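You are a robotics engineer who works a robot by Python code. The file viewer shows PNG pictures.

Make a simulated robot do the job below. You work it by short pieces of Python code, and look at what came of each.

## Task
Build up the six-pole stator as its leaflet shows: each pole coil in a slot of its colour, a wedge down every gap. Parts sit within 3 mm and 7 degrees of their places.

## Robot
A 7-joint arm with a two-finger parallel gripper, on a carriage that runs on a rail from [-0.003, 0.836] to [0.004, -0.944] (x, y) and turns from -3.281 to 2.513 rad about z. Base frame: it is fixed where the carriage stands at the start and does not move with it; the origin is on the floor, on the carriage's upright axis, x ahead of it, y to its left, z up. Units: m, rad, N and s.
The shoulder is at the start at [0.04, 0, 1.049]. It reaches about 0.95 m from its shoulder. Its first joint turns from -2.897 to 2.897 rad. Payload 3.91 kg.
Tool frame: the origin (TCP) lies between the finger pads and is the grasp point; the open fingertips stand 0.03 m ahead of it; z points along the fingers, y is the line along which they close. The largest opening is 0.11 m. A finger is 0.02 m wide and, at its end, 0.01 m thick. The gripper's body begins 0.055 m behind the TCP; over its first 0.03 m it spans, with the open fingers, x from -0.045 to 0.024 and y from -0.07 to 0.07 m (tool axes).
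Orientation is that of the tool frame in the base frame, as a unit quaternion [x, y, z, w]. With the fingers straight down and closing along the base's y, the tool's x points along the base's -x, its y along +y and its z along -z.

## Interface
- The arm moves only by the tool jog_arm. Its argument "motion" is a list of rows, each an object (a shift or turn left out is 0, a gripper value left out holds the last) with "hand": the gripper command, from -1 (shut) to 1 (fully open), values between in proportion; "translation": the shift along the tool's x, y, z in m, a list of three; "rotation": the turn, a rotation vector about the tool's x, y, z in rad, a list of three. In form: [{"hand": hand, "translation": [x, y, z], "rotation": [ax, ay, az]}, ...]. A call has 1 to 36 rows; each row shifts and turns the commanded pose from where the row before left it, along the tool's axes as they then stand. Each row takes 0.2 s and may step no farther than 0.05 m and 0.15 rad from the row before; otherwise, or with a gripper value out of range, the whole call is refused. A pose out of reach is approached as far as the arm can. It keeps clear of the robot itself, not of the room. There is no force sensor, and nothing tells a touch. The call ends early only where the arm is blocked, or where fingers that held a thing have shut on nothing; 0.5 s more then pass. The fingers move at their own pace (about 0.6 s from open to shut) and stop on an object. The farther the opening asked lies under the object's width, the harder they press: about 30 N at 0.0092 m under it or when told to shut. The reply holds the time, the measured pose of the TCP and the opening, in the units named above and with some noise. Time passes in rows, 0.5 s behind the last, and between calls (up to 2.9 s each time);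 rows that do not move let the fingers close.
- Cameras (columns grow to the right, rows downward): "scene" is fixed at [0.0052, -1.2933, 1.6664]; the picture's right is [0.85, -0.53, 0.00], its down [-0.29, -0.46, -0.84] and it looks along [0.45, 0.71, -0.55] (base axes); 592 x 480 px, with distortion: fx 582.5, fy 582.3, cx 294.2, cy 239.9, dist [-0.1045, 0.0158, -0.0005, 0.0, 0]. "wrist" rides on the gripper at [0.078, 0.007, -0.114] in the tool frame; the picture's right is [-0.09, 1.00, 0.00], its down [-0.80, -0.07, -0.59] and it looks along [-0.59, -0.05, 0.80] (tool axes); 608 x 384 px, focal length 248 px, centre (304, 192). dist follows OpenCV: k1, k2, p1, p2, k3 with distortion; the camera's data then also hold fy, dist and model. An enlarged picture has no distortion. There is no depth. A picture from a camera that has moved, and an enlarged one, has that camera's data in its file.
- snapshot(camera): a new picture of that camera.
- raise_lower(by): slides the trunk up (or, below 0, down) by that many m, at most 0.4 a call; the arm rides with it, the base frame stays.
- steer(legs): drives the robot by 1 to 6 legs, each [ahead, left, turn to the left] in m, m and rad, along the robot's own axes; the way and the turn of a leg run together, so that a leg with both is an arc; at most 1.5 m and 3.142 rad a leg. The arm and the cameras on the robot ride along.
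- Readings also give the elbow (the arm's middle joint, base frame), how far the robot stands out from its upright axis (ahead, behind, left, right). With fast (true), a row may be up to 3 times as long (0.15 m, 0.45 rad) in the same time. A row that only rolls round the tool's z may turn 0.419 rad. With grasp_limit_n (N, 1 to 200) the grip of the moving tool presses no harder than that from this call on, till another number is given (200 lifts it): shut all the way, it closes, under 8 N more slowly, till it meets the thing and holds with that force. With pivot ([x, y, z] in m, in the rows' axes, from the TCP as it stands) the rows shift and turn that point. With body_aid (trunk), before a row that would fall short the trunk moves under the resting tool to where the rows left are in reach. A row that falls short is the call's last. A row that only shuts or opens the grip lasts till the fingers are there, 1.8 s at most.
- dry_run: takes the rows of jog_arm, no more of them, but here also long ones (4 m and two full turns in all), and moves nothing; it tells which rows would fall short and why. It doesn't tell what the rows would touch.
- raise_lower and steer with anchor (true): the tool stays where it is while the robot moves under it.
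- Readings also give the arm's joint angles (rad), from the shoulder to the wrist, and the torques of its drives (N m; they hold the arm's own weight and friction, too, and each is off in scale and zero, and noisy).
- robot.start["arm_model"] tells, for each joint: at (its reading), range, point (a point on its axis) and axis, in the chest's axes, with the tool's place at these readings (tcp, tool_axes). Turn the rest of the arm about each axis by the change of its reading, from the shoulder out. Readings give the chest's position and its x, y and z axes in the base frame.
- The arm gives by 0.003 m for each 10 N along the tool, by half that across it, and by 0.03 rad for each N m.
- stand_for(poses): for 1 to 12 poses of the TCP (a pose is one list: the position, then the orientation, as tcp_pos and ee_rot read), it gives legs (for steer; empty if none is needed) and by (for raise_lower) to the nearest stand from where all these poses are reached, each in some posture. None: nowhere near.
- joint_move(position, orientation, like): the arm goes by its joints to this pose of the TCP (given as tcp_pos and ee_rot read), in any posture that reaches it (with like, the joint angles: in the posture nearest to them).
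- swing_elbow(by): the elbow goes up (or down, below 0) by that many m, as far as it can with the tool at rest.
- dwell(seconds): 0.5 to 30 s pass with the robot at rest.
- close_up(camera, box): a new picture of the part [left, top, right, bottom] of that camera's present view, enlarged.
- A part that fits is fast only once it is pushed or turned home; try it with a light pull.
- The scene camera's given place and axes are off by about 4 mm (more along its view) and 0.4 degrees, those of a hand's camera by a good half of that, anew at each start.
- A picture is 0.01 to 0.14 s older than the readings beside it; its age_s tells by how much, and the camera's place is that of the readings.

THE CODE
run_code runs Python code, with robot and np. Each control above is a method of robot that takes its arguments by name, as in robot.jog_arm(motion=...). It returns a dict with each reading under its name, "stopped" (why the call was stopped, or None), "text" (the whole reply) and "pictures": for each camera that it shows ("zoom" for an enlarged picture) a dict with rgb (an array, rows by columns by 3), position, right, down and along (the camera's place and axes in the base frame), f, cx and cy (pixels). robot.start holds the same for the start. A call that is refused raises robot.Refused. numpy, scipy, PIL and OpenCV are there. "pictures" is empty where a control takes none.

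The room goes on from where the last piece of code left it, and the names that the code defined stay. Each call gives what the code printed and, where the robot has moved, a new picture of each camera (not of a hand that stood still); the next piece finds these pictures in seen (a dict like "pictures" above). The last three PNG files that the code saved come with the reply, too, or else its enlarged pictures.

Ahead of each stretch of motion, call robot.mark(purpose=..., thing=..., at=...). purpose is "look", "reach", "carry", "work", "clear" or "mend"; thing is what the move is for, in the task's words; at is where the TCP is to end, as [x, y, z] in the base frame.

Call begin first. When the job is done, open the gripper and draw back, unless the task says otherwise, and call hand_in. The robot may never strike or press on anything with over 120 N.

Request:
begin()

```text
The code runs in /workdir/runs/start0.
clock: 0.0
tcp_pos: [0.1674, -0.406, 1.1036]
ee_rot: [0.0, 1.0, 0.001, 0.0]
opening: 0.1101
joint angles: [0.621, 0.15, -0.71, 1.878, 0.106, 1.152, -1.37]
joint torques: [0.2, -10.54, -1.35, -6.0, -0.23, 0.05, -0.12]
elbow: [0.0937, -0.0716, 1.4211]
trunk travel left (down, up): [-0.494, 0.096]
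robot x, y, heading: [-0.0002, -0.0015, -0.006]
stands out: [0.213, 0.209, 1.046, 1.155]
chest position: [-0.0006, -0.0008, 1.0491]
chest axes: [[1.0, 0.0, 0.0], [0.0, 1.0, 0.0], [0.0, 0.0, 1.0]]
at 0 s; pictures: scene, wrist
```

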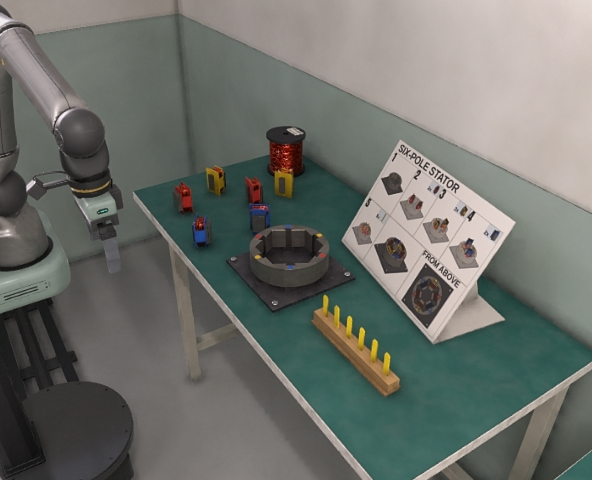

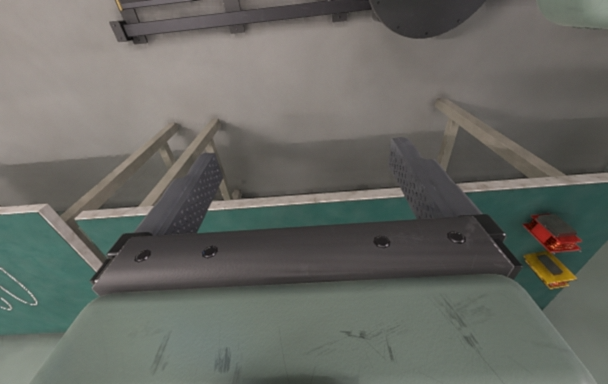

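```python
from PIL import Image
import json
print({k:(v if k not in('pictures',) else None) for k,v in robot.start.items()})
def cu(cam,box,name=None):
    r=robot.close_up(camera=cam,box=box)
    p=r['pictures']['zoom']
    if name: Image.fromarray(p['rgb']).save(name)
    return p
p=cu('scene',[335,130,525,350],'leaf.png')
print({k:v for k,v in p.items() if k!='rgb'},p['rgb'].shape)
p=cu('scene',[160,150,310,270],'coils.png')
p=cu('scene',[220,205,360,320],'ring.png')
```

```text
{'stopped': None, 'text': 'clock: 0.0\ntcp_pos: [0.1674, -0.406, 1.1036]\nee_rot: [0.0, 1.0, 0.001, 0.0]\nopening: 0.1101\njoint angles: [0.621, 0.15, -0.71, 1.878, 0.106, 1.152, -1.37]\njoint torques: [0.2, -10.54, -1.35, -6.0, -0.23, 0.05, -0.12]\nelbow: [0.0937, -0.0716, 1.4211]\ntrunk travel left (down, up): [-0.494, 0.096]\nrobot x, y, heading: [-0.0002, -0.0015, -0.006]\nstands out: [0.213, 0.209, 1.046, 1.155]\nchest position: [-0.0006, -0.0008, 1.0491]\nchest axes: [[1.0, 0.0, 0.0], [0.0, 1.0, 0.0], [0.0, 0.0, 1.0]]', 'clock': 0.0, 'tcp_pos': [0.1674, -0.406, 1.1036], 'ee_rot': [0.0, 1.0, 0.001, 0.0], 'opening': 0.1101, 'joint angles': [0.621, 0.15, -0.71, 1.878, 0.106, 1.152, -1.37], 'joint torques': [0.2, -10.54, -1.35, -6.0, -0.23, 0.05, -0.12], 'elbow': [0.0937, -0.0716, 1.4211], 'trunk travel left (down, up)': [-0.494, 0.096], 'robot x, y, heading': [-0.0002, -0.0015, -0.006], 'stands out': [0.213, 0.209, 1.046, 1.155], 'chest position': [-0.0006, -0.0008, 1.0491], 'chest axes': [[1.0, 0.0, 0.0], [0.0, 1.0, 0.0], [0.0, 0.0, 1.0]], 'pictures': None, 'arm_model': {'at': [0.62204, 0.15027, -0.71, 1.87728, 0.10699, 1.15209, -1.36991], 'range': [[-2.86234, 2.86234], [-1.46608, 2.05949], [-2.56563, 2.56563], [0.03491, 2.56563], [-2.86234, 2.86234], [-2.00713, 2.00713], [-3.00197, 3.00197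]], 'point': [[0.04, 0.0, -0.16], [0.04, 0.0, 0.0], [0.0539, -0.0099, 0.1127], [0.0949, -0.0697, 0.3714], [0.1229, -0.187, 0.3589], [0.1675, -0.4061, 0.2594], [0.1675, -0.4061, 0.1894]], 'axis': [[0.0, 0.0, -1.0], [0.5826, 0.8127, 0.0], [0.1216, -0.0872, 0.9887], [0.9656, 0.2409, -0.0975], [0.1823, -0.8953, -0.4065], [0.9799, 0.1995, 0.0], [0.0, 0.0, -1.0]], 'slides': [False, False, False, False, False, False, False], 'tcp': [0.1675, -0.4061, 0.0544], 'tool_axes': [[-1.0, 0.0, 0.0], [0.0, 1.0, 0.0], [0.0, 0.0, -1.0]]}}
{'position': array([ 0.0052, -1.2933,  1.6664]), 'right': array([ 0.8459, -0.5333,  0.    ]), 'down': array([-0.292 , -0.4632, -0.8368]), 'along': array([ 0.4463,  0.7078, -0.5475]), 'f': 1251.4, 'cx': -1.1, 'cy': 240.7, 'age_s': 0.117} (483, 592, 3)
at 0 s; pictures: leaf.png, coils.png, ring.png
```

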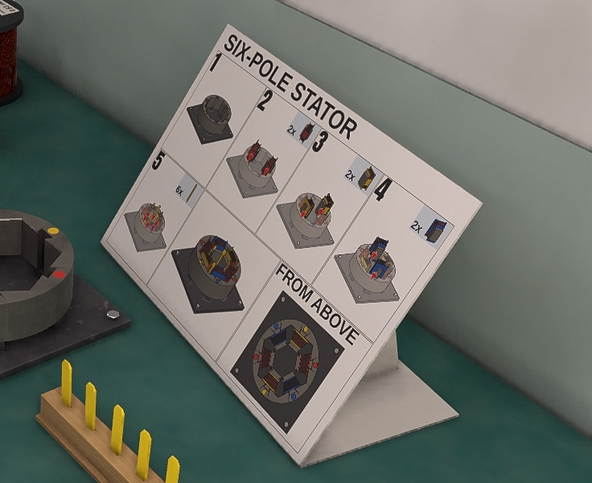

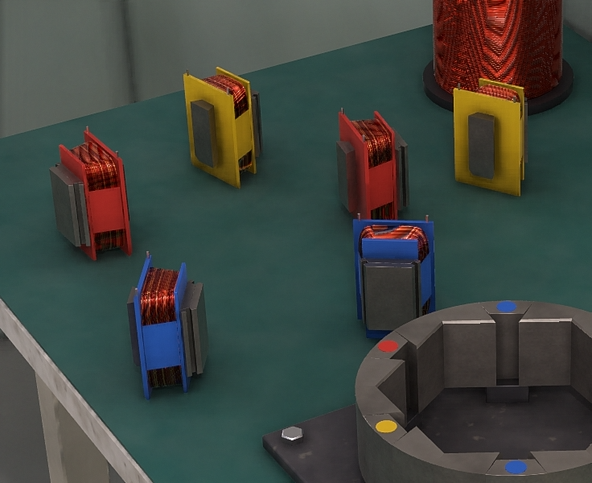

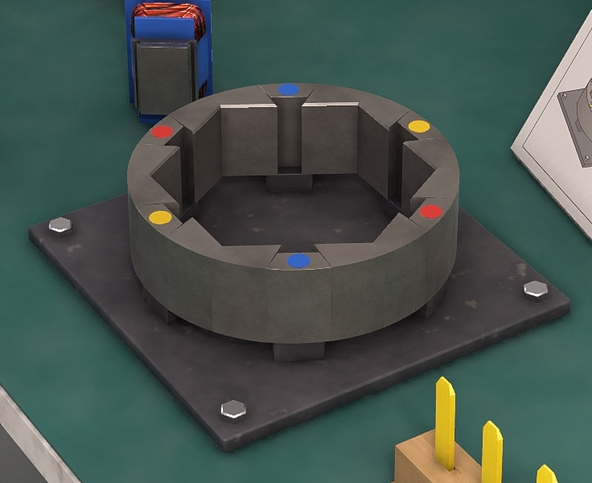

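```python
p=cu('scene',[385,165,465,245],'a.png')
p=cu('scene',[345,205,425,285],'b.png')
p=cu('scene',[385,255,470,335],'c.png')
print({k:v for k,v in p.items() if k!='rgb'},p['rgb'].shape)
```

```text
{'position': array([ 0.0052, -1.2933,  1.6664]), 'right': array([ 0.8459, -0.5333,  0.    ]), 'down': array([-0.292 , -0.4632, -0.8368]), 'along': array([ 0.4463,  0.7078, -0.5475]), 'f': 3460.5, 'cx': -503.5, 'cy': -90.0, 'age_s': 0.117} (483, 592, 3)
at 0 s; pictures: a.png, b.png, c.png
```

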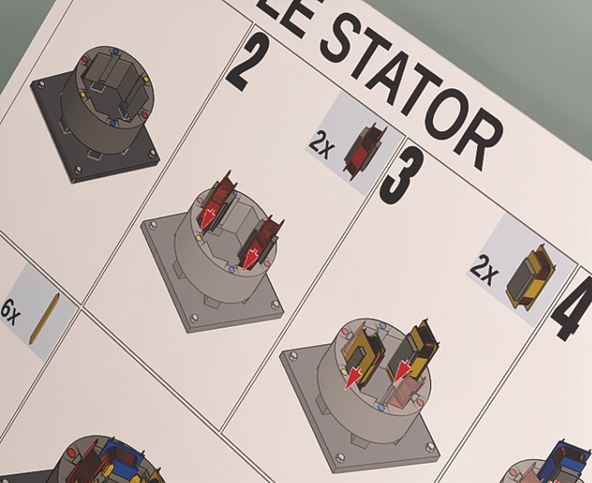

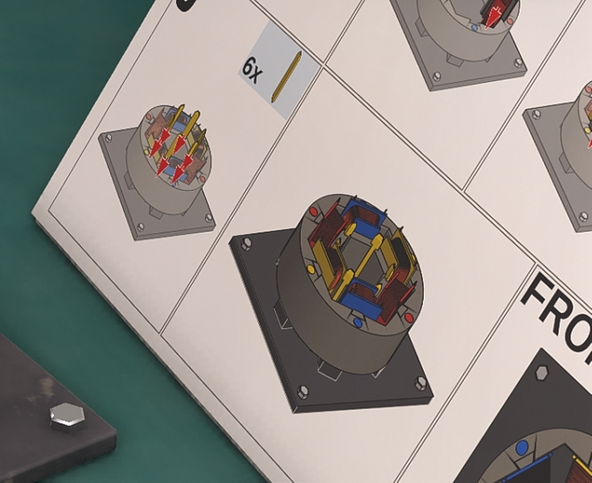

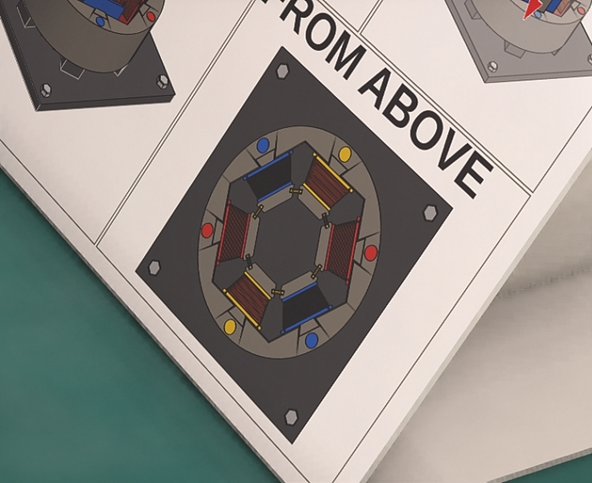

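```python
import cv2
from scipy.spatial.transform import Rotation as Rot
def ray(p,u,v):
    d=np.array(p['along'])+np.array(p['right'])*(u-p['cx'])/p['f']+np.array(p['down'])*(v-p['cy'])/p['f']
    return np.array(p['position']),d/np.linalg.norm(d)
def onz(p,u,v,z):
    o,d=ray(p,u,v); return o+d*(z-o[2])/d[2]
def proj(p,X):
    X=np.atleast_2d(X)-np.array(p['position'])
    z=X@np.array(p['along'])
    return np.stack([p['cx']+p['f']*(X@np.array(p['right']))/z,p['cy']+p['f']*(X@np.array(p['down']))/z],-1)
def avgcu(cam,box,n=4):
    ps=[cu(cam,box) for _ in range(n)]
    p=dict(ps[-1]); p['rgb']=np.mean([q['rgb'].astype(float) for q in ps],0).round().astype(np.uint8)
    return p
pc=avgcu('scene',[385,255,470,335])
src=np.float32([[283,46],[452,208],[293,443],[135,271]])
dst=np.float32([[0,0],[1100,0],[1100,1100],[0,1100]])
H=cv2.getPerspectiveTransform(src,dst)
Image.fromarray(cv2.warpPerspective(pc['rgb'],H,(1100,1100),flags=cv2.INTER_CUBIC)).save('a.png')
pb=avgcu('scene',[345,205,425,285])
def up(img,box,s):
    return cv2.resize(img[box[1]:box[3],box[0]:box[2]],None,fx=s,fy=s,interpolation=cv2.INTER_CUBIC)
Image.fromarray(up(pb['rgb'],[220,170,450,420],4)).save('b.png')
Image.fromarray(up(pb['rgb'],[80,10,330,250],4)).save('c.png')
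```

```text
at 0 s; pictures: a.png, b.png, c.png
```

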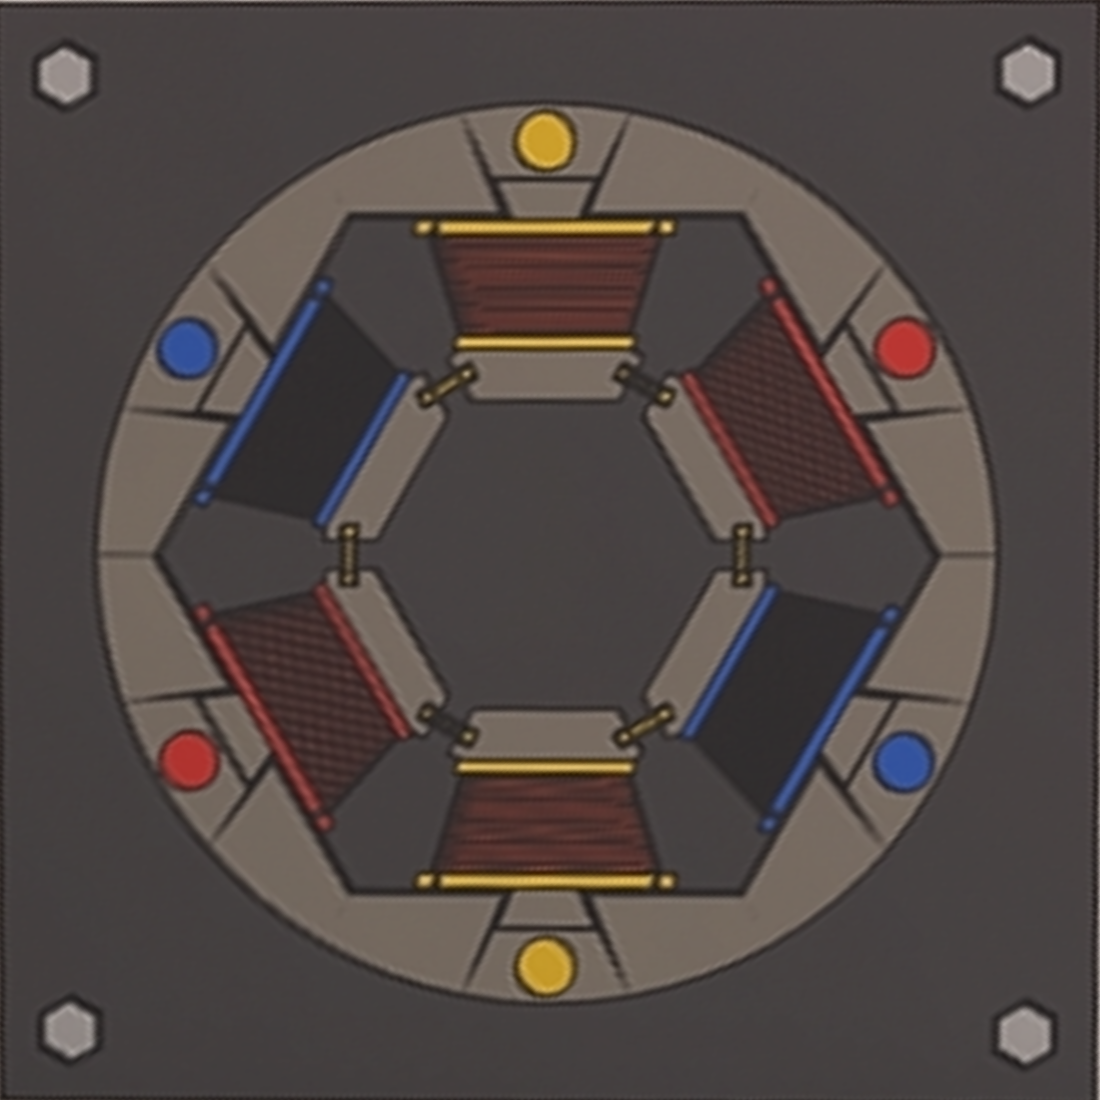

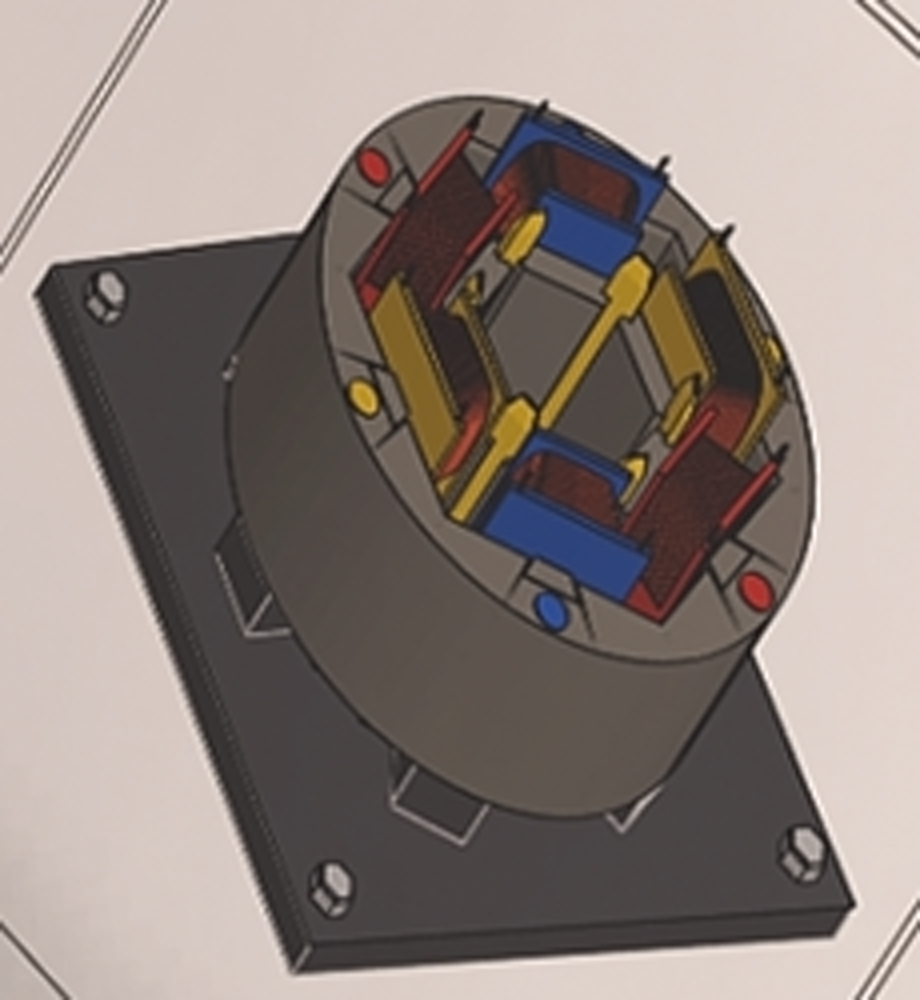

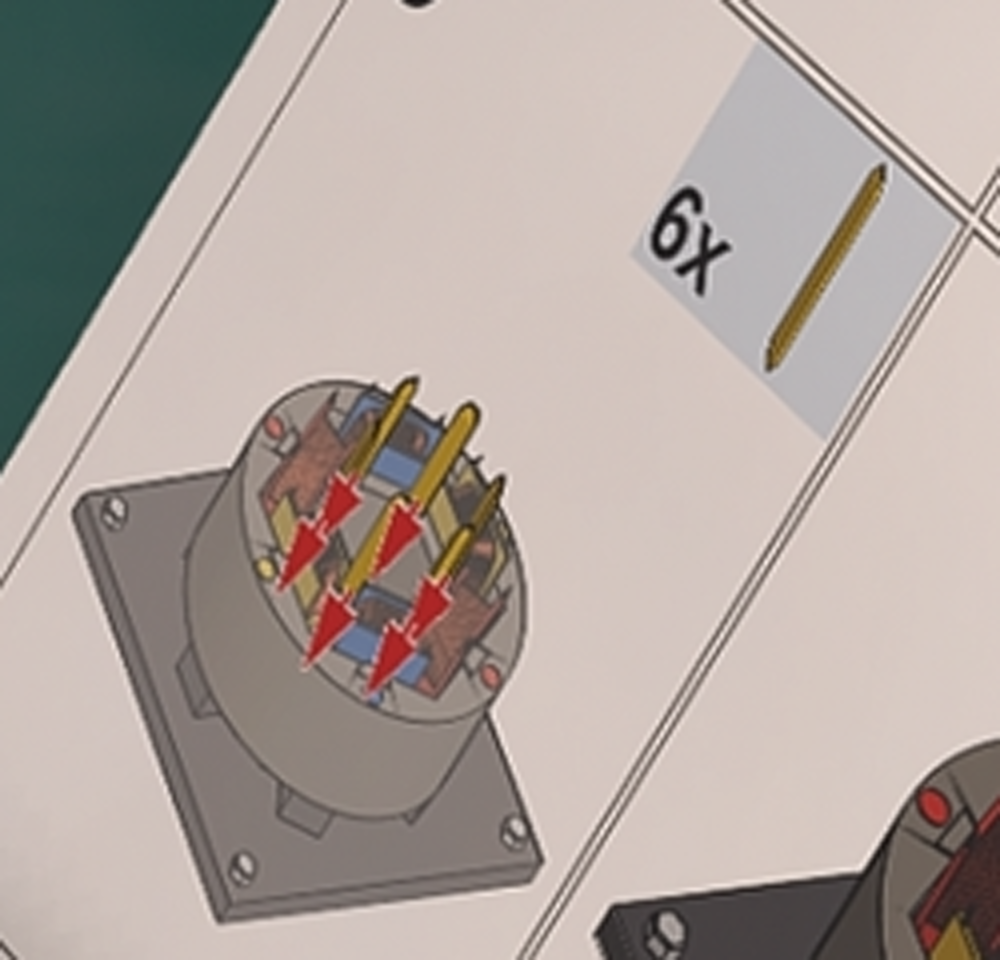

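```python
S1=avgcu('scene',[160,155,240,225])
S2=avgcu('scene',[230,160,310,240])
W0=avgcu('wrist',[505,205,605,295])
for n,p in (('a',S1),('b',S2),('c',W0)):
    Image.fromarray(cv2.resize(p['rgb'],None,fx=2,fy=2,interpolation=cv2.INTER_CUBIC)).save(n+'.png')
    print({k:v for k,v in p.items() if k!='rgb'},p['rgb'].shape)
```

```text
{'position': array([ 0.0052, -1.2933,  1.6664]), 'right': array([ 0.8459, -0.5333,  0.    ]), 'down': array([-0.292 , -0.4632, -0.8368]), 'along': array([ 0.4463,  0.7078, -0.5475]), 'f': 3975.2, 'cx': 942.2, 'cy': 584.0, 'age_s': 0.117} (483, 592, 3)
{'position': array([ 0.0052, -1.2933,  1.6664]), 'right': array([ 0.8459, -0.5333,  0.    ]), 'down': array([-0.292 , -0.4632, -0.8368]), 'along': array([ 0.4463,  0.7078, -0.5475]), 'f': 3501.1, 'cx': 441.9, 'cy': 482.0, 'age_s': 0.117} (483, 592, 3)
{'position': array([ 0.0903, -0.402 ,  1.2175]), 'right': array([8.90e-02, 9.96e-01, 3.00e-04]), 'down': array([ 0.8   , -0.0717,  0.5957]), 'along': array([ 0.5934, -0.0529, -0.8032]), 'f': 1058.2, 'cx': -689.1, 'cy': -55.5, 'age_s': 0.122} (384, 608, 3)
at 0 s; pictures: a.png, b.png, c.png
```

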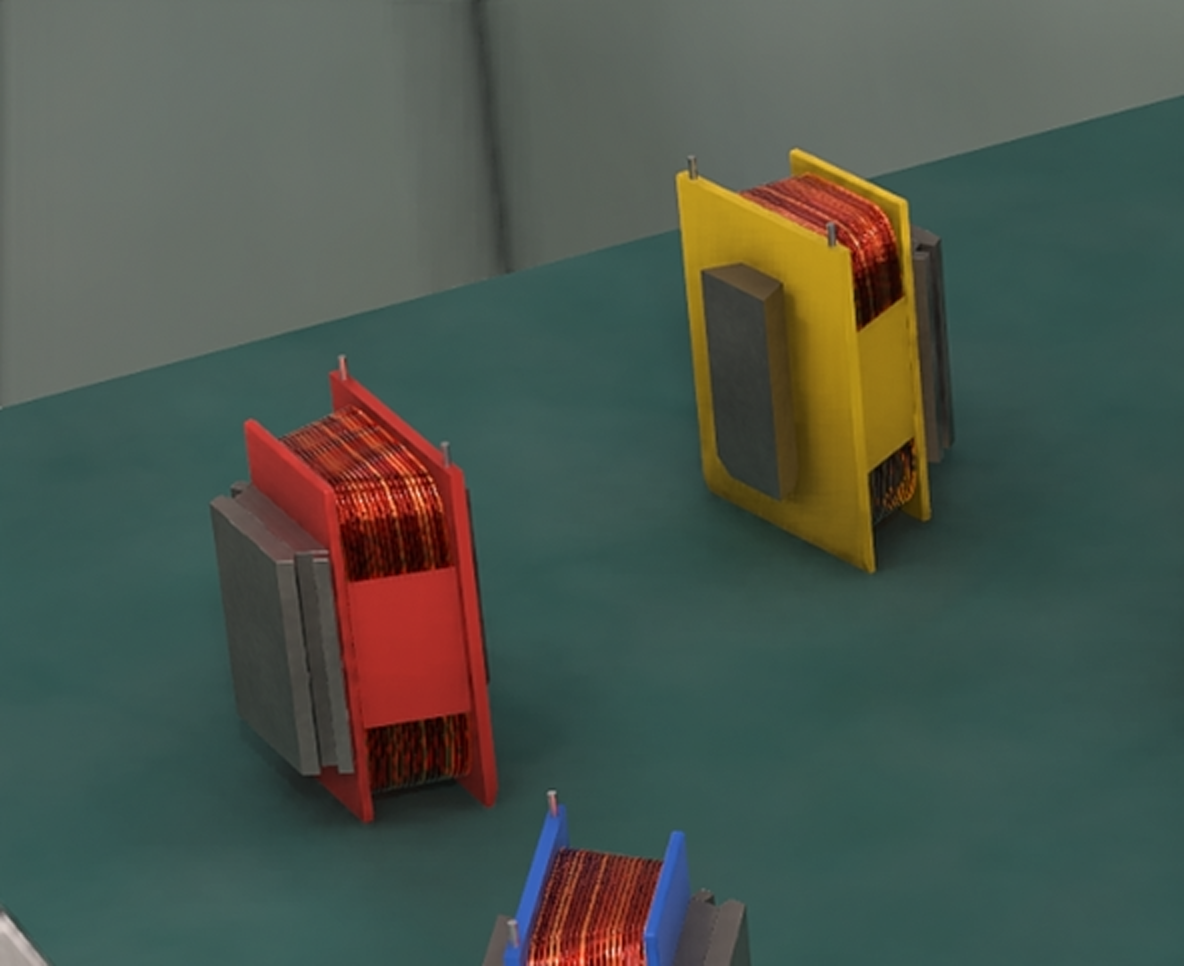

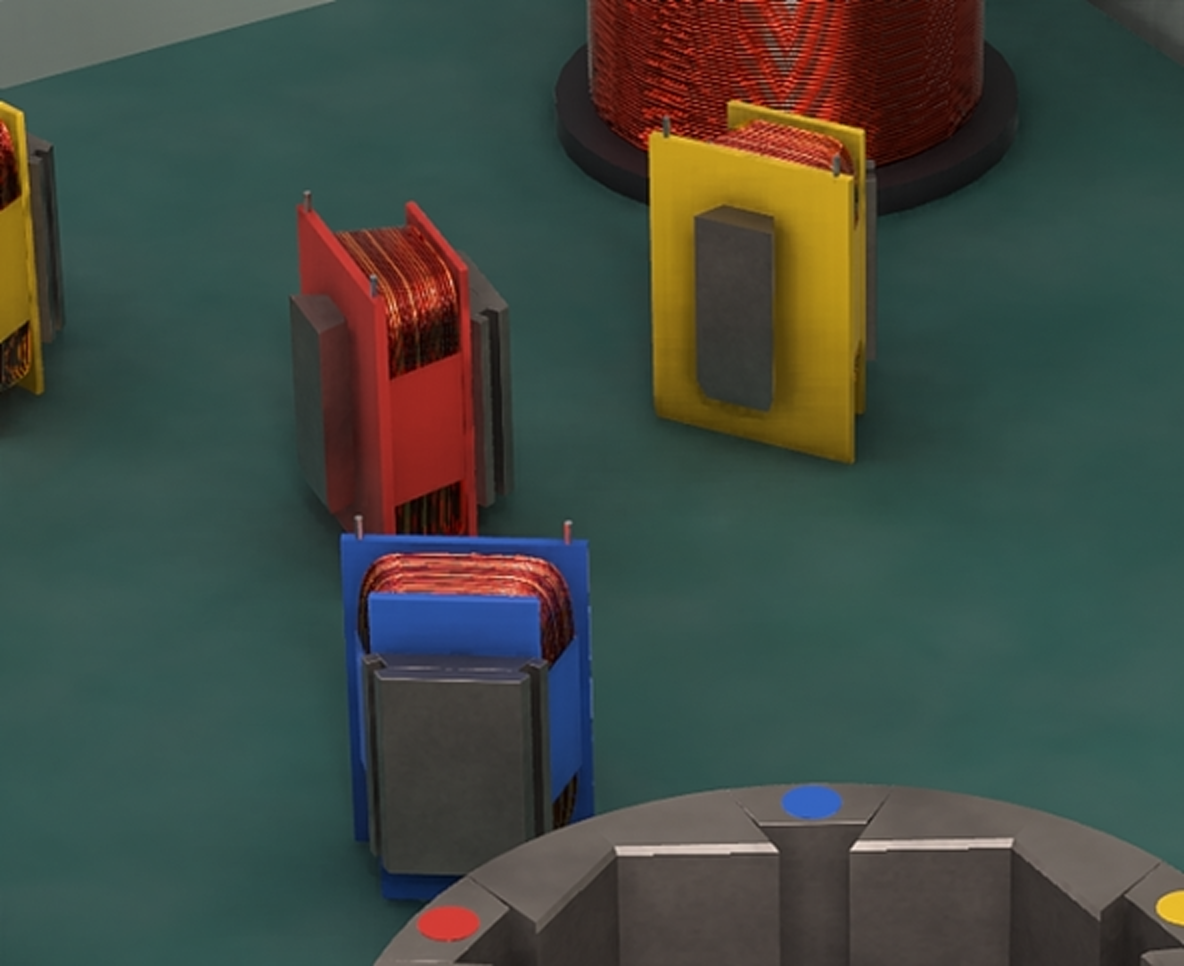

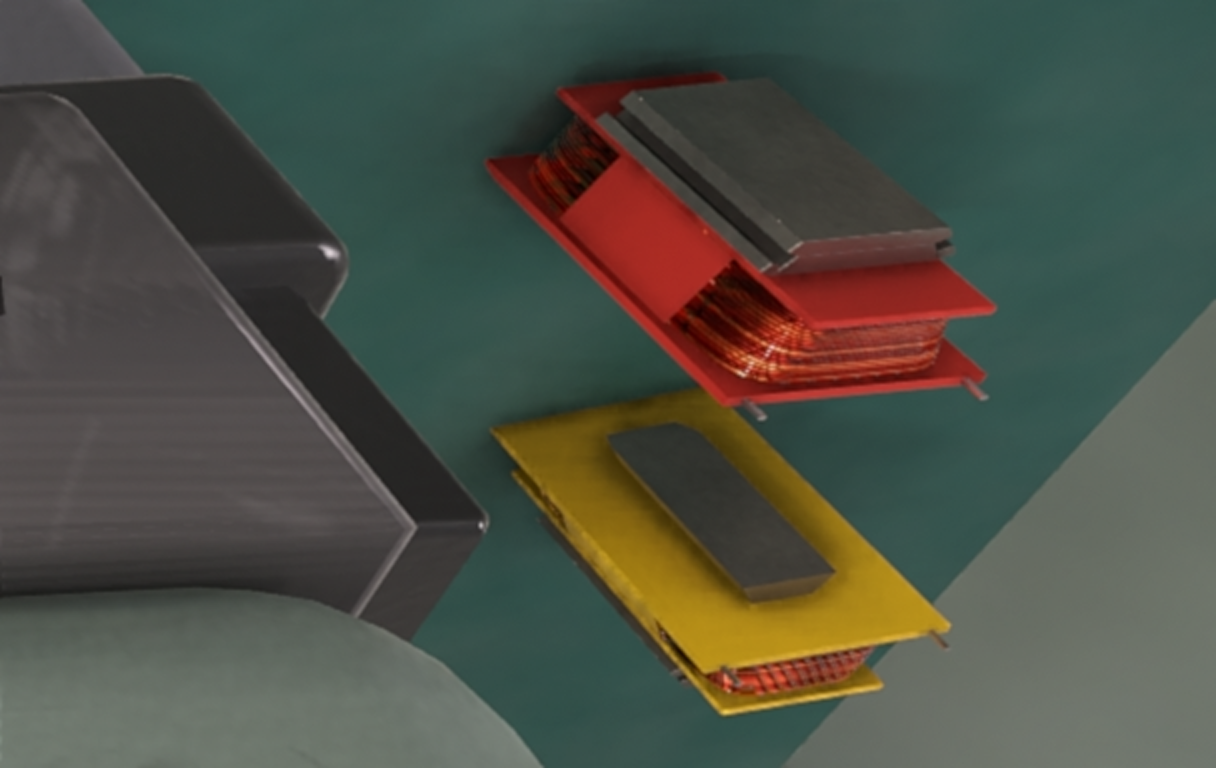

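```python
def tri(obs):
    A=np.zeros((3,3));b=np.zeros(3)
    rs=[ray(p,u,v) for p,u,v in obs]
    for o,d in rs:
        M=np.eye(3)-np.outer(d,d);A+=M;b+=M@o
    X=np.linalg.solve(A,b)
    return X,[np.linalg.norm(np.cross(X-o,d)) for o,d in rs]
def h(u,v,s=2): return ((u+.5)/s-.5,(v+.5)/s-.5)
np.set_printoptions(precision=4,suppress=True,linewidth=150)
for n,a,b in [('rfar',(342,357),(985,397)),('rnear',(446,444),(764,416)),('rbo',(490,806),(487,160)),('rbi',(367,822),(559,90)),('yfar',(691,157),(947,646)),('ynear',(831,226),(737,682)),('ybo',(870,572),(492,430))]:
    print(n,*tri([(S1,*h(*a)),(W0,*h(*b))]))
S3=avgcu('scene',[243,215,337,295])
S4=avgcu('scene',[305,288,405,400])
S5=avgcu('scene',[165,195,245,260])
for n,p in (('a',S3),('b',S4),('c',S5)):
    Image.fromarray(cv2.resize(p['rgb'],None,fx=2,fy=2,interpolation=cv2.INTER_CUBIC)).save(n+'.png')
```

```text
rfar [0.5083 0.0918 0.913 ] [np.float64(0.007158216439413784), np.float64(0.007158216439413675)]
rnear [0.5105 0.0454 0.9132] [np.float64(0.0071102653335979715), np.float64(0.007110265333598007)]
rbo [0.5062 0.0358 0.8357] [np.float64(0.007162393703202488), np.float64(0.007162393703202547)]
rbi [0.4818 0.0414 0.837 ] [np.float64(0.007036520786081015), np.float64(0.007036520786080838)]
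yfar [0.6088 0.1393 0.9118] [np.float64(0.007600628758603044), np.float64(0.0076006287586028775)]
ynear [0.6191 0.0932 0.9124] [np.float64(0.007317167398884379), np.float64(0.007317167398884174)]
ybo [0.6169 0.0849 0.8343] [np.float64(0.0072271389466846015), np.float64(0.007227138946684167)]
at 0 s; pictures: a.png, b.png, c.png
```

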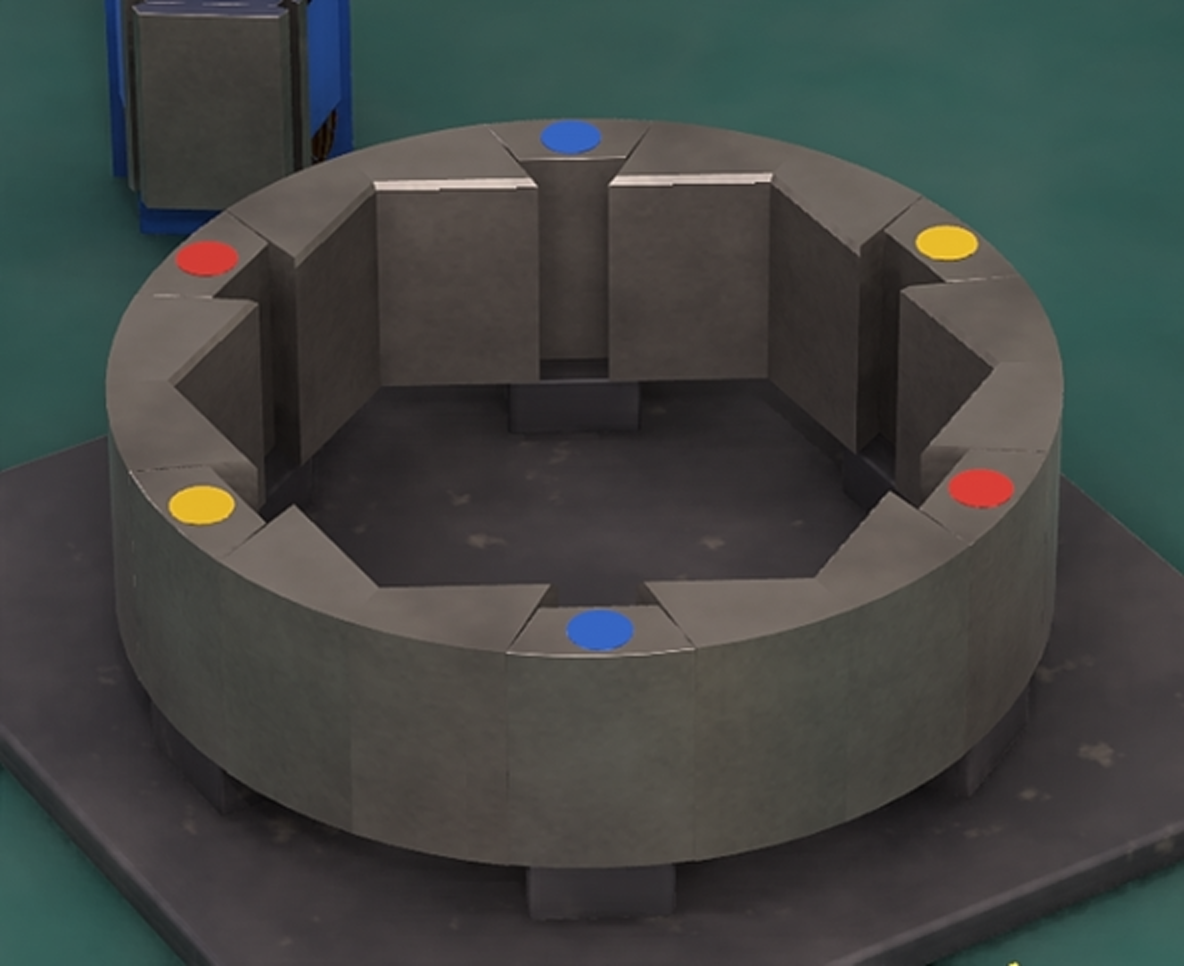

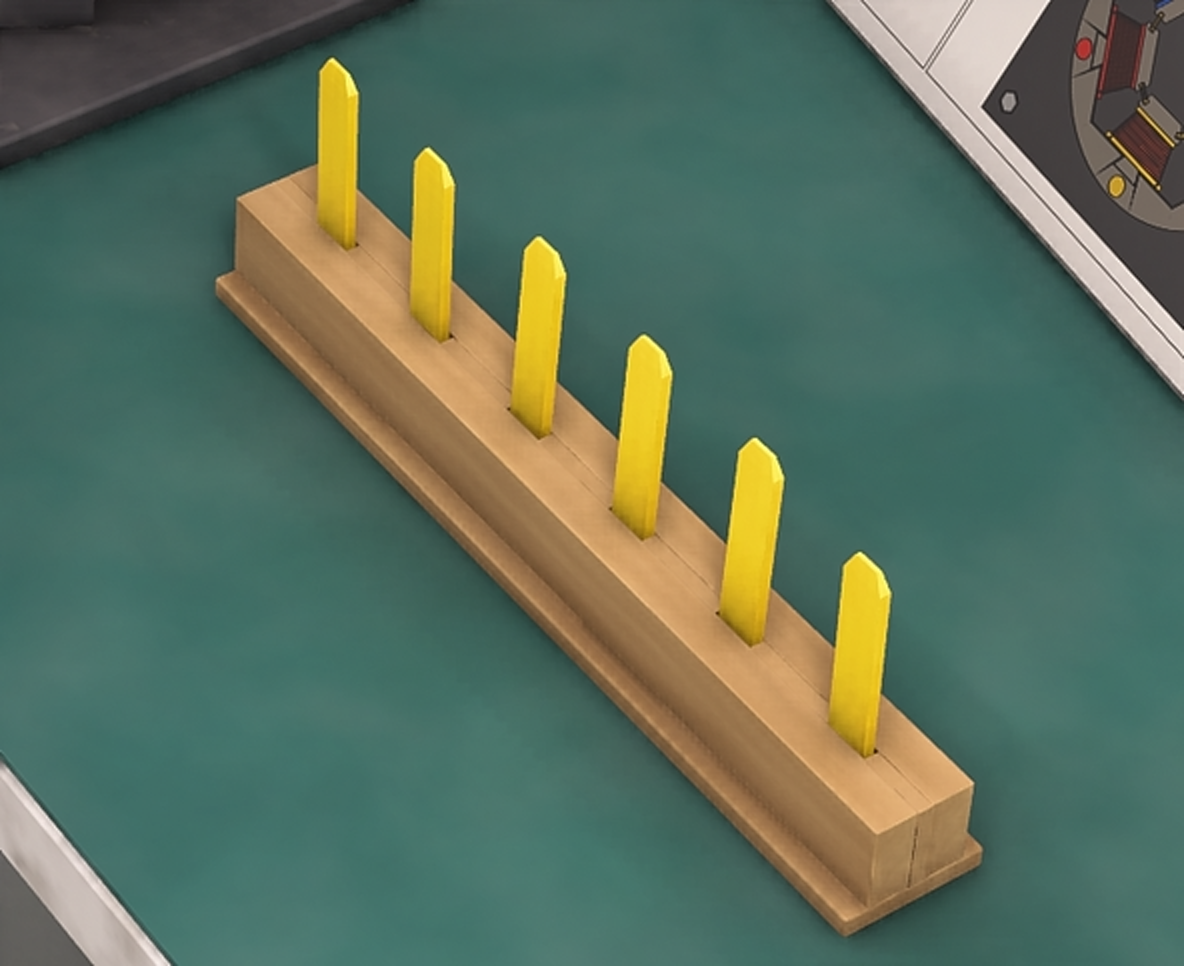

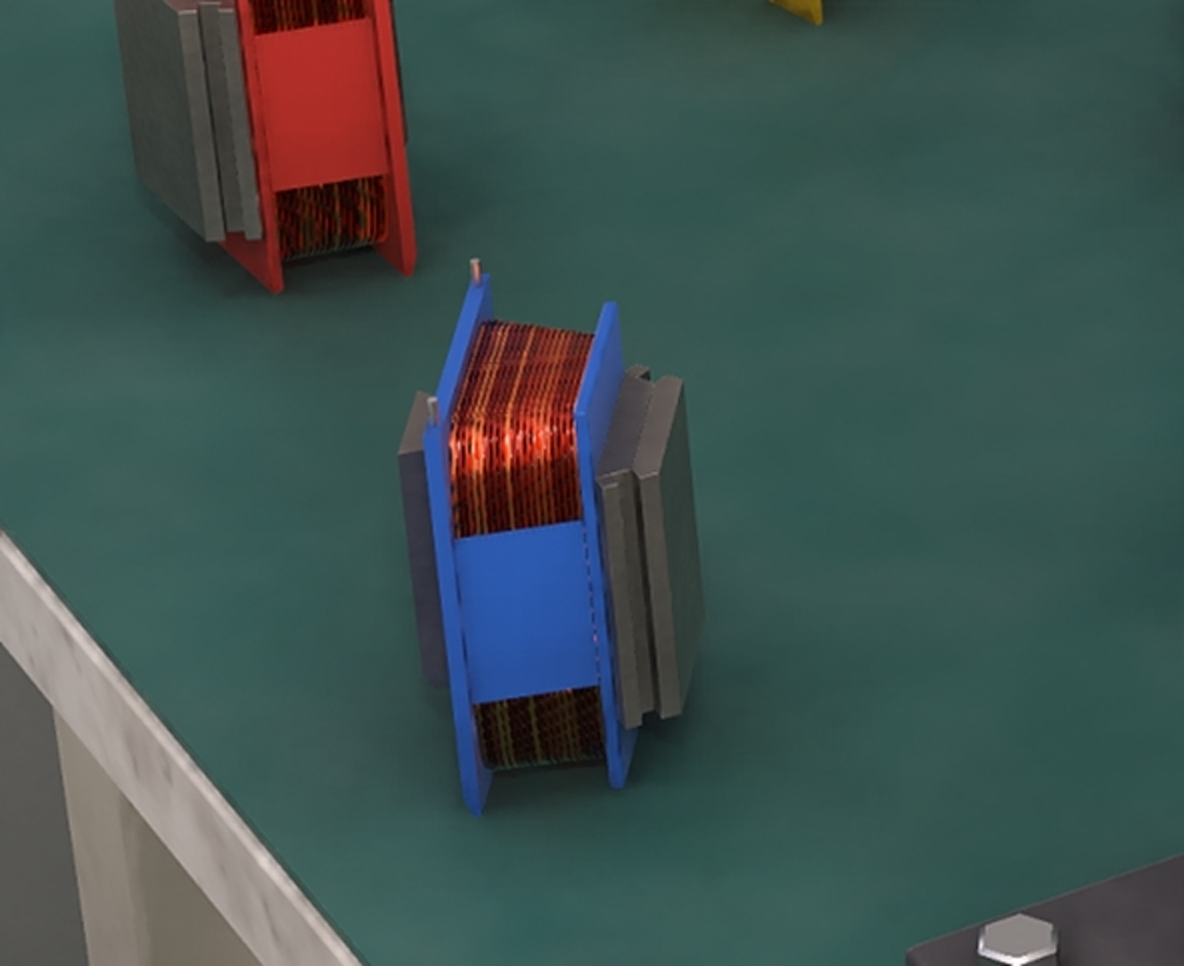

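```python
SG0=avgcu('scene',[70,205,150,285])
WL0=avgcu('wrist',[150,135,250,235])
WR0=avgcu('wrist',[365,120,465,220])
for n,p in (('a',SG0),('b',WL0),('c',WR0)):
    Image.fromarray(cv2.resize(p['rgb'],None,fx=2,fy=2,interpolation=cv2.INTER_CUBIC)).save(n+'.png')
    print({k:v for k,v in p.items() if k!='rgb'},p['rgb'].shape)
rs=[robot.snapshot(camera='wrist') for i in range(6)]
for r in rs: print(r['tcp_pos'],r['ee_rot'],r['opening'],r['joint angles'],r['pictures']['wrist']['position'],r['pictures']['wrist']['along'],r['joint torques'],r['clock'])
print(rs[0]['text'])
```

```text
{'position': array([ 0.0052, -1.2933,  1.6664]), 'right': array([ 0.8459, -0.5333,  0.    ]), 'down': array([-0.292 , -0.4632, -0.8368]), 'along': array([ 0.4463,  0.7078, -0.5475]), 'f': 3456.8, 'cx': 1402.7, 'cy': 210.0, 'age_s': 0.117} (483, 592, 3)
{'position': array([ 0.0903, -0.402 ,  1.2175]), 'right': array([0.089 , 0.996 , 0.0003]), 'down': array([ 0.8   , -0.0717,  0.5957]), 'along': array([ 0.5934, -0.0529, -0.8032]), 'f': 952.4, 'cx': 703.4, 'cy': 218.9, 'age_s': 0.122} (384, 608, 3)
{'position': array([ 0.0903, -0.402 ,  1.2175]), 'right': array([0.089 , 0.996 , 0.0003]), 'down': array([ 0.8   , -0.0717,  0.5957]), 'along': array([ 0.5934, -0.0529, -0.8032]), 'f': 952.4, 'cx': -122.2, 'cy': 276.5, 'age_s': 0.122} (384, 608, 3)
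Traceback (most recent call last):
  File "code6", line 9, in <module>
    for r in rs: print(r['tcp_pos'],r['ee_rot'],r['opening'],r['joint angles'],r['pictures']['wrist']['position'],r['pictures']['wrist']['along'],r['joint torques'],r['clock'])
                       ~^^^^^^^^^^^
KeyError: 'tcp_pos'
at 0 s; pictures: a.png, b.png, c.png
```

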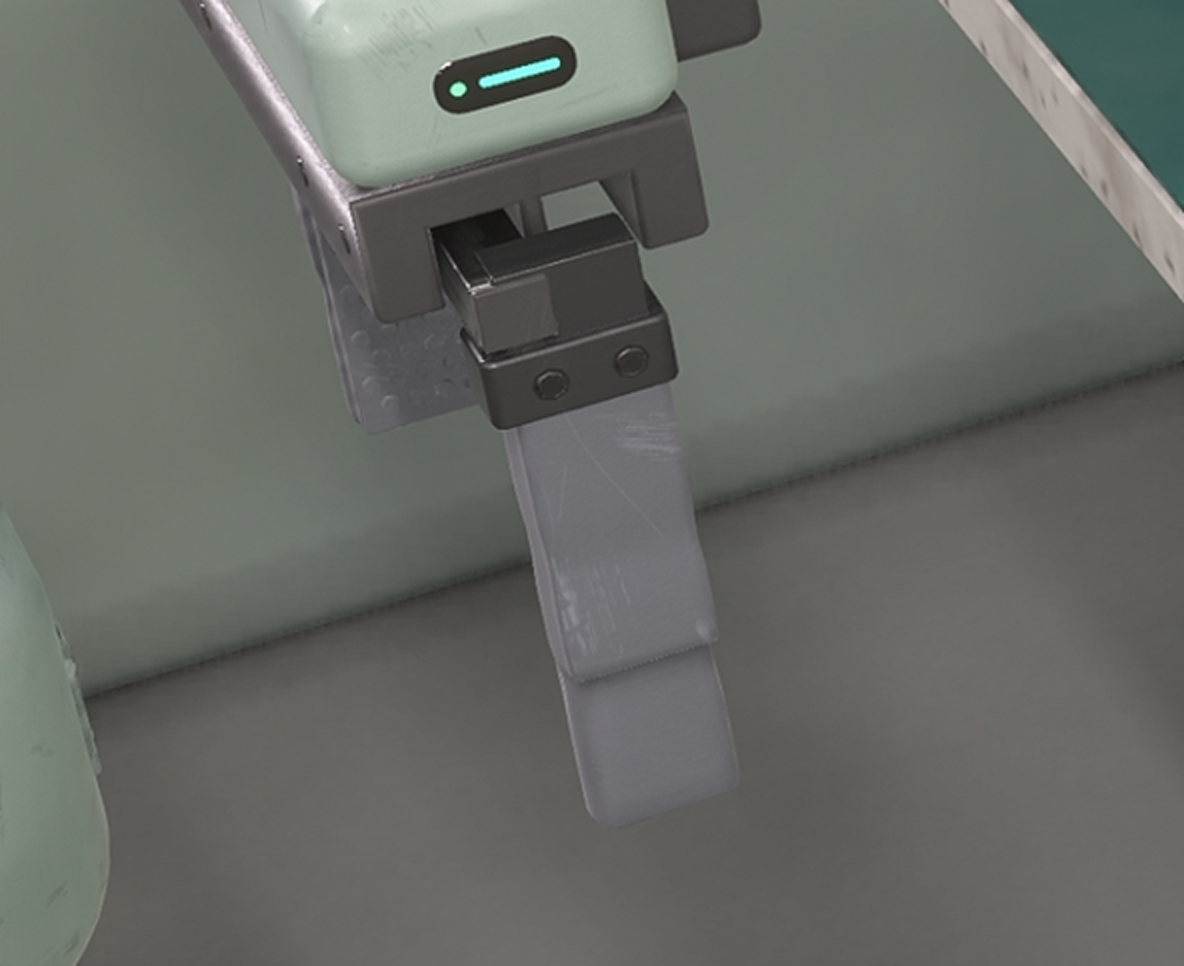

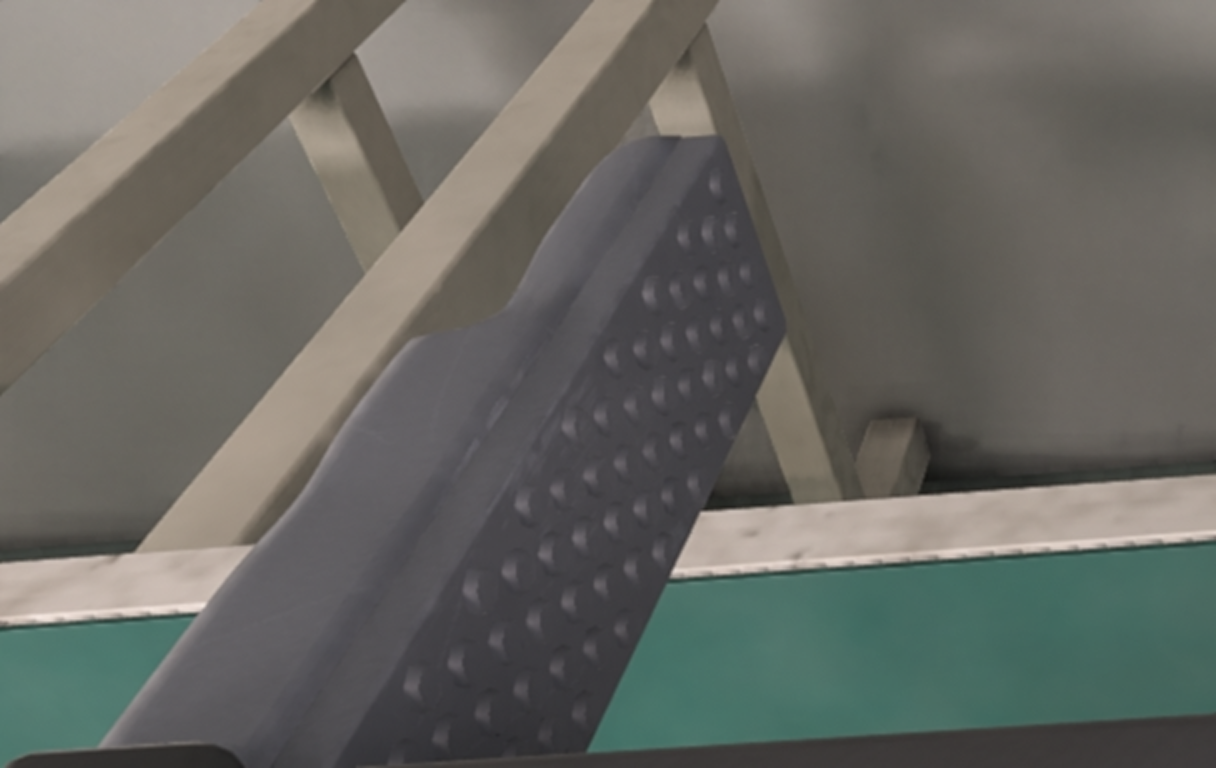

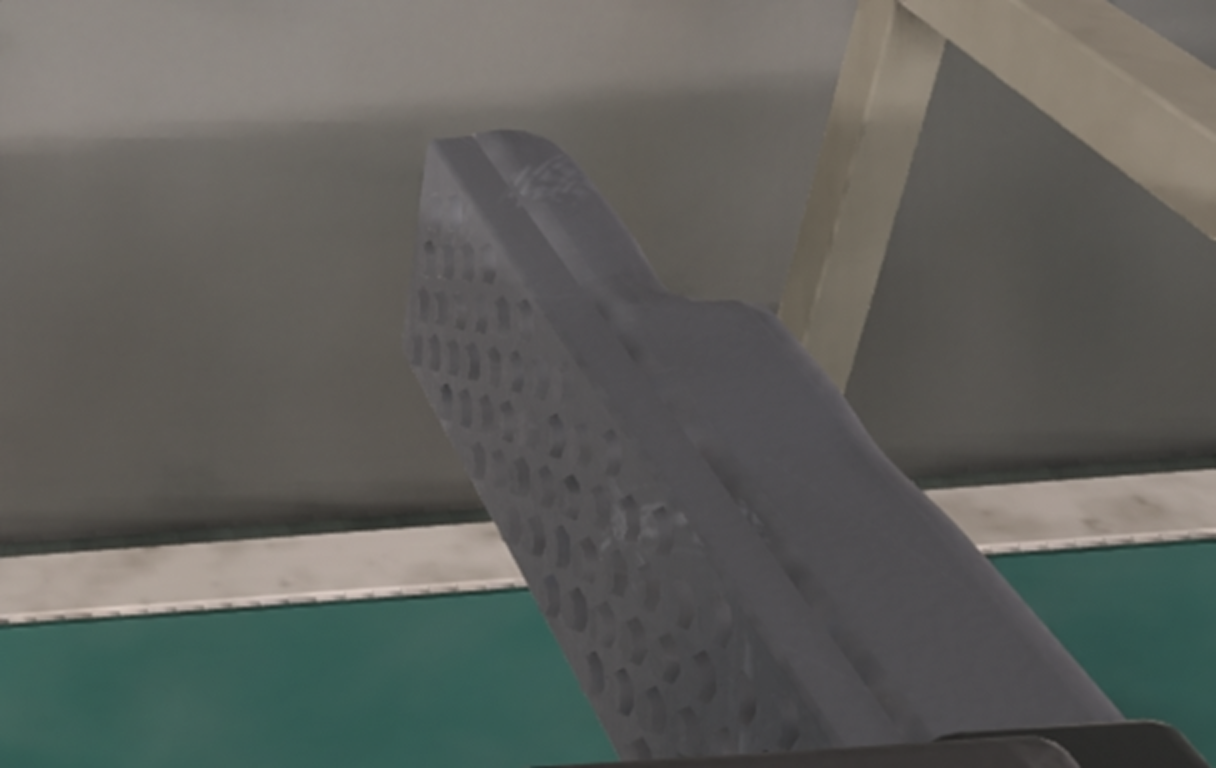

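```python
print(rs[0].keys(),rs[0]['text'])
for r in rs: print({k:v for k,v in r['pictures']['wrist'].items() if k!='rgb'})
print({k:v for k,v in robot.start['pictures']['wrist'].items() if k!='rgb'})
T0=np.array(robot.start['tcp_pos']);R0=Rot.from_quat(robot.start['ee_rot']).as_matrix()
def tw(x): return T0+R0@np.array(x)
for p,y in ((WL0,-.055),(WR0,.055)):
    print((proj(p,[tw([.01,y,.03]),tw([-.01,y,.03])])+.5)*2-.5)
print((proj(SG0,[tw([.01,-.065,.03]),tw([-.01,-.065,.03]),tw([.01,.055,.03])])+.5)*2-.5)
zt=.835
dots={'Bf':(570,137),'Yr':(947,242),'Rr':(981,488),'Bn':(600,630),'Yl':(202,505),'Rl':(207,258)}
D={k:onz(S3,*h(*v),zt+.07) for k,v in dots.items()}
c=np.mean(list(D.values()),0);print(c)
for k,v in D.items(): print(k,v,np.linalg.norm(v-c),np.degrees(np.arctan2(*(v-c)[1::-1])))
pins={'R1':(S1,(342,357),(446,444)),'Y1':(S1,(691,157),(831,226)),'R2':(S2,(307,193),(373,277)),'Y2':(S2,(666,119),(836,158)),'B2':(S2,(358,518),(568,522)),'B1':(S5,(475,260),(432,399))}
for k,(p,a,b) in pins.items():
    A=onz(p,*h(*a),zt+.077);B=onz(p,*h(*b),zt+.077);print(k,A,B,np.linalg.norm(A-B),np.degrees(np.arctan2(*(A-B)[1::-1])))
for uv in [(332,59),(428,149),(540,237),(644,335),(755,438),(859,552)]:
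    print(onz(S4,*h(*uv),zt+.075))
```

```text
dict_keys(['stopped', 'text', 'taken', 'pictures']) taken
{'position': array([ 0.0903, -0.402 ,  1.2175]), 'right': array([0.089 , 0.996 , 0.0003]), 'down': array([ 0.8   , -0.0717,  0.5957]), 'along': array([ 0.5934, -0.0529, -0.8032]), 'f': 248.0, 'cx': 304.0, 'cy': 192.0, 'age_s': 0.122}
{'position': array([ 0.0903, -0.402 ,  1.2175]), 'right': array([0.089 , 0.996 , 0.0003]), 'down': array([ 0.8   , -0.0717,  0.5957]), 'along': array([ 0.5934, -0.0529, -0.8032]), 'f': 248.0, 'cx': 304.0, 'cy': 192.0, 'age_s': 0.122}
{'position': array([ 0.0903, -0.402 ,  1.2175]), 'right': array([0.089 , 0.996 , 0.0003]), 'down': array([ 0.8   , -0.0717,  0.5957]), 'along': array([ 0.5934, -0.0529, -0.8032]), 'f': 248.0, 'cx': 304.0, 'cy': 192.0, 'age_s': 0.122}
{'position': array([ 0.0903, -0.402 ,  1.2175]), 'right': array([0.089 , 0.996 , 0.0003]), 'down': array([ 0.8   , -0.0717,  0.5957]), 'along': array([ 0.5934, -0.0529, -0.8032]), 'f': 248.0, 'cx': 304.0, 'cy': 192.0, 'age_s': 0.122}
{'position': array([ 0.0903, -0.402 ,  1.2175]), 'right': array([0.089 , 0.996 , 0.0003]), 'down': array([ 0.8   , -0.0717,  0.5957]), 'along': array([ 0.5934, -0.0529, -0.8032]), 'f': 248.0, 'cx': 304.0, 'cy': 192.0, 'age_s': 0.122}
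{'position': array([ 0.0903, -0.402 ,  1.2175]), 'right': array([0.089 , 0.996 , 0.0003]), 'down': array([ 0.8   , -0.0717,  0.5957]), 'along': array([ 0.5934, -0.0529, -0.8032]), 'f': 248.0, 'cx': 304.0, 'cy': 192.0, 'age_s': 0.122}
{'position': array([ 0.0903, -0.402 ,  1.2175]), 'right': array([0.089 , 0.996 , 0.0003]), 'down': array([ 0.8   , -0.0717,  0.5957]), 'along': array([ 0.5934, -0.0529, -0.8032]), 'f': 248.0, 'cx': 304.0, 'cy': 192.0, 'age_s': 0.122}
[[773.4777 103.4581]
 [837.4927 305.5484]]
[[464.8626 108.696 ]
 [434.3351 326.0876]]
[[608.1646 922.7577]
 [747.0304 877.1488]
 [366.4639 518.5137]]
[ 0.603  -0.3238  0.905 ]
Bf [ 0.646  -0.2488  0.905 ] 0.08638630914564771 60.15701757064236
Yr [ 0.689  -0.3232  0.905 ] 0.08605971760449203 0.34929903960049075
Rr [ 0.6456 -0.3984  0.905 ] 0.08594937758620998 -60.283432508106486
Bn [ 0.5597 -0.3988  0.905 ] 0.0866201772526942 -119.93839307214195
Yl [ 0.5172 -0.3242  0.905 ] 0.08577531656489008 -179.7281292266696
Rl [ 0.5603 -0.2491  0.905 ] 0.0859819413168904 119.73666572362066
R1 [0.5145 0.1084 0.912 ] [0.5172 0.0619 0.912 ] 0.04659780673509252 93.32518485438715
Y1 [0.6149 0.1552 0.912 ] [0.6258 0.1092 0.912 ] 0.04731224692611509 103.35111642847882
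R2 [0.6824 0.0369 0.912 ] [ 0.6751 -0.009   0.912 ] 0.04643990921623194 80.87792468671964
Y2 [0.7743 0.0253 0.912 ] [ 0.798  -0.0143  0.912 ] 0.046129453950744526 120.88256488149928
B2 [ 0.6179 -0.1064  0.912 ] [ 0.6558 -0.1324  0.912 ] 0.045885774048233116 145.56833239333656
B1 [ 0.4782 -0.0764  0.912 ] [ 0.4528 -0.1152  0.912 ] 0.04635958673309161 56.802260170193755
[ 0.5645 -0.5257  0.91  ]
[ 0.5643 -0.5662  0.91  ]
[ 0.5677 -0.6062  0.91  ]
[ 0.5674 -0.6461  0.91  ]
[ 0.5673 -0.6862  0.91  ]
[ 0.5638 -0.7261  0.91  ]
at 0 s; pictures: none, as the robot has not moved
```

```python
from scipy.optimize import least_squares
from scipy.spatial.transform import Slerp
AM=robot.start['arm_model']
def fk(q):
    T=np.eye(4)
    for i in range(7):
        a=np.array(AM['axis'][i]);a/=np.linalg.norm(a);p=np.array(AM['point'][i])
        R=Rot.from_rotvec(a*(q[i]-AM['at'][i])).as_matrix();M=np.eye(4);M[:3,:3]=R;M[:3,3]=p-R@p;T=T@M
    return T[:3,:3]@np.array(AM['tcp'])+T[:3,3],T[:3,:3]@np.array(AM['tool_axes']).T
def Rpsi(deg):
    a=np.radians(deg);x=np.array([np.cos(a),np.sin(a),0]);z=np.array([0,0,-1.]);return np.stack([x,np.cross(z,x),z],1)
def psi_of(R): return np.degrees(np.arctan2(R[1,0],R[0,0]))%360
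def pose(p,psi): return list(map(float,p))+list(map(float,Rot.from_matrix(Rpsi(psi)).as_quat()))
# greatest shoulder-wrist distance
for q4 in (0.035,0.2,.3,0.4,0.6,0.8,1.0):
    q=list(AM['at']);q[3]=q4;p,R=fk(q);print(q4,np.linalg.norm(p-R[:,2]*.205-np.array([.04,0,0])))
for P in ([pose([.69,.0,.925],261),pose([.578,-.285,.93],210),pose([.628,-.375,.93],210),pose([.5,.08,.925],273)],[pose([.79,0,.925],121)],[pose([.77,0,.925],121)]):
    print(robot.stand_for(poses=P)['text'])
```

```text
0.035 0.7411161150779603
0.2 0.7437606892432291
0.3 0.7429026409268346
0.4 0.7401890645259741
0.6 0.7292271483878741
0.8 0.710984719133208
1.0 0.6856445012240322
legs: [[0.0005, -0.1464, 0.0]]
by: 0.0
legs: None
by: None
legs: None
by: None
at 0 s; pictures: scene, wrist
```

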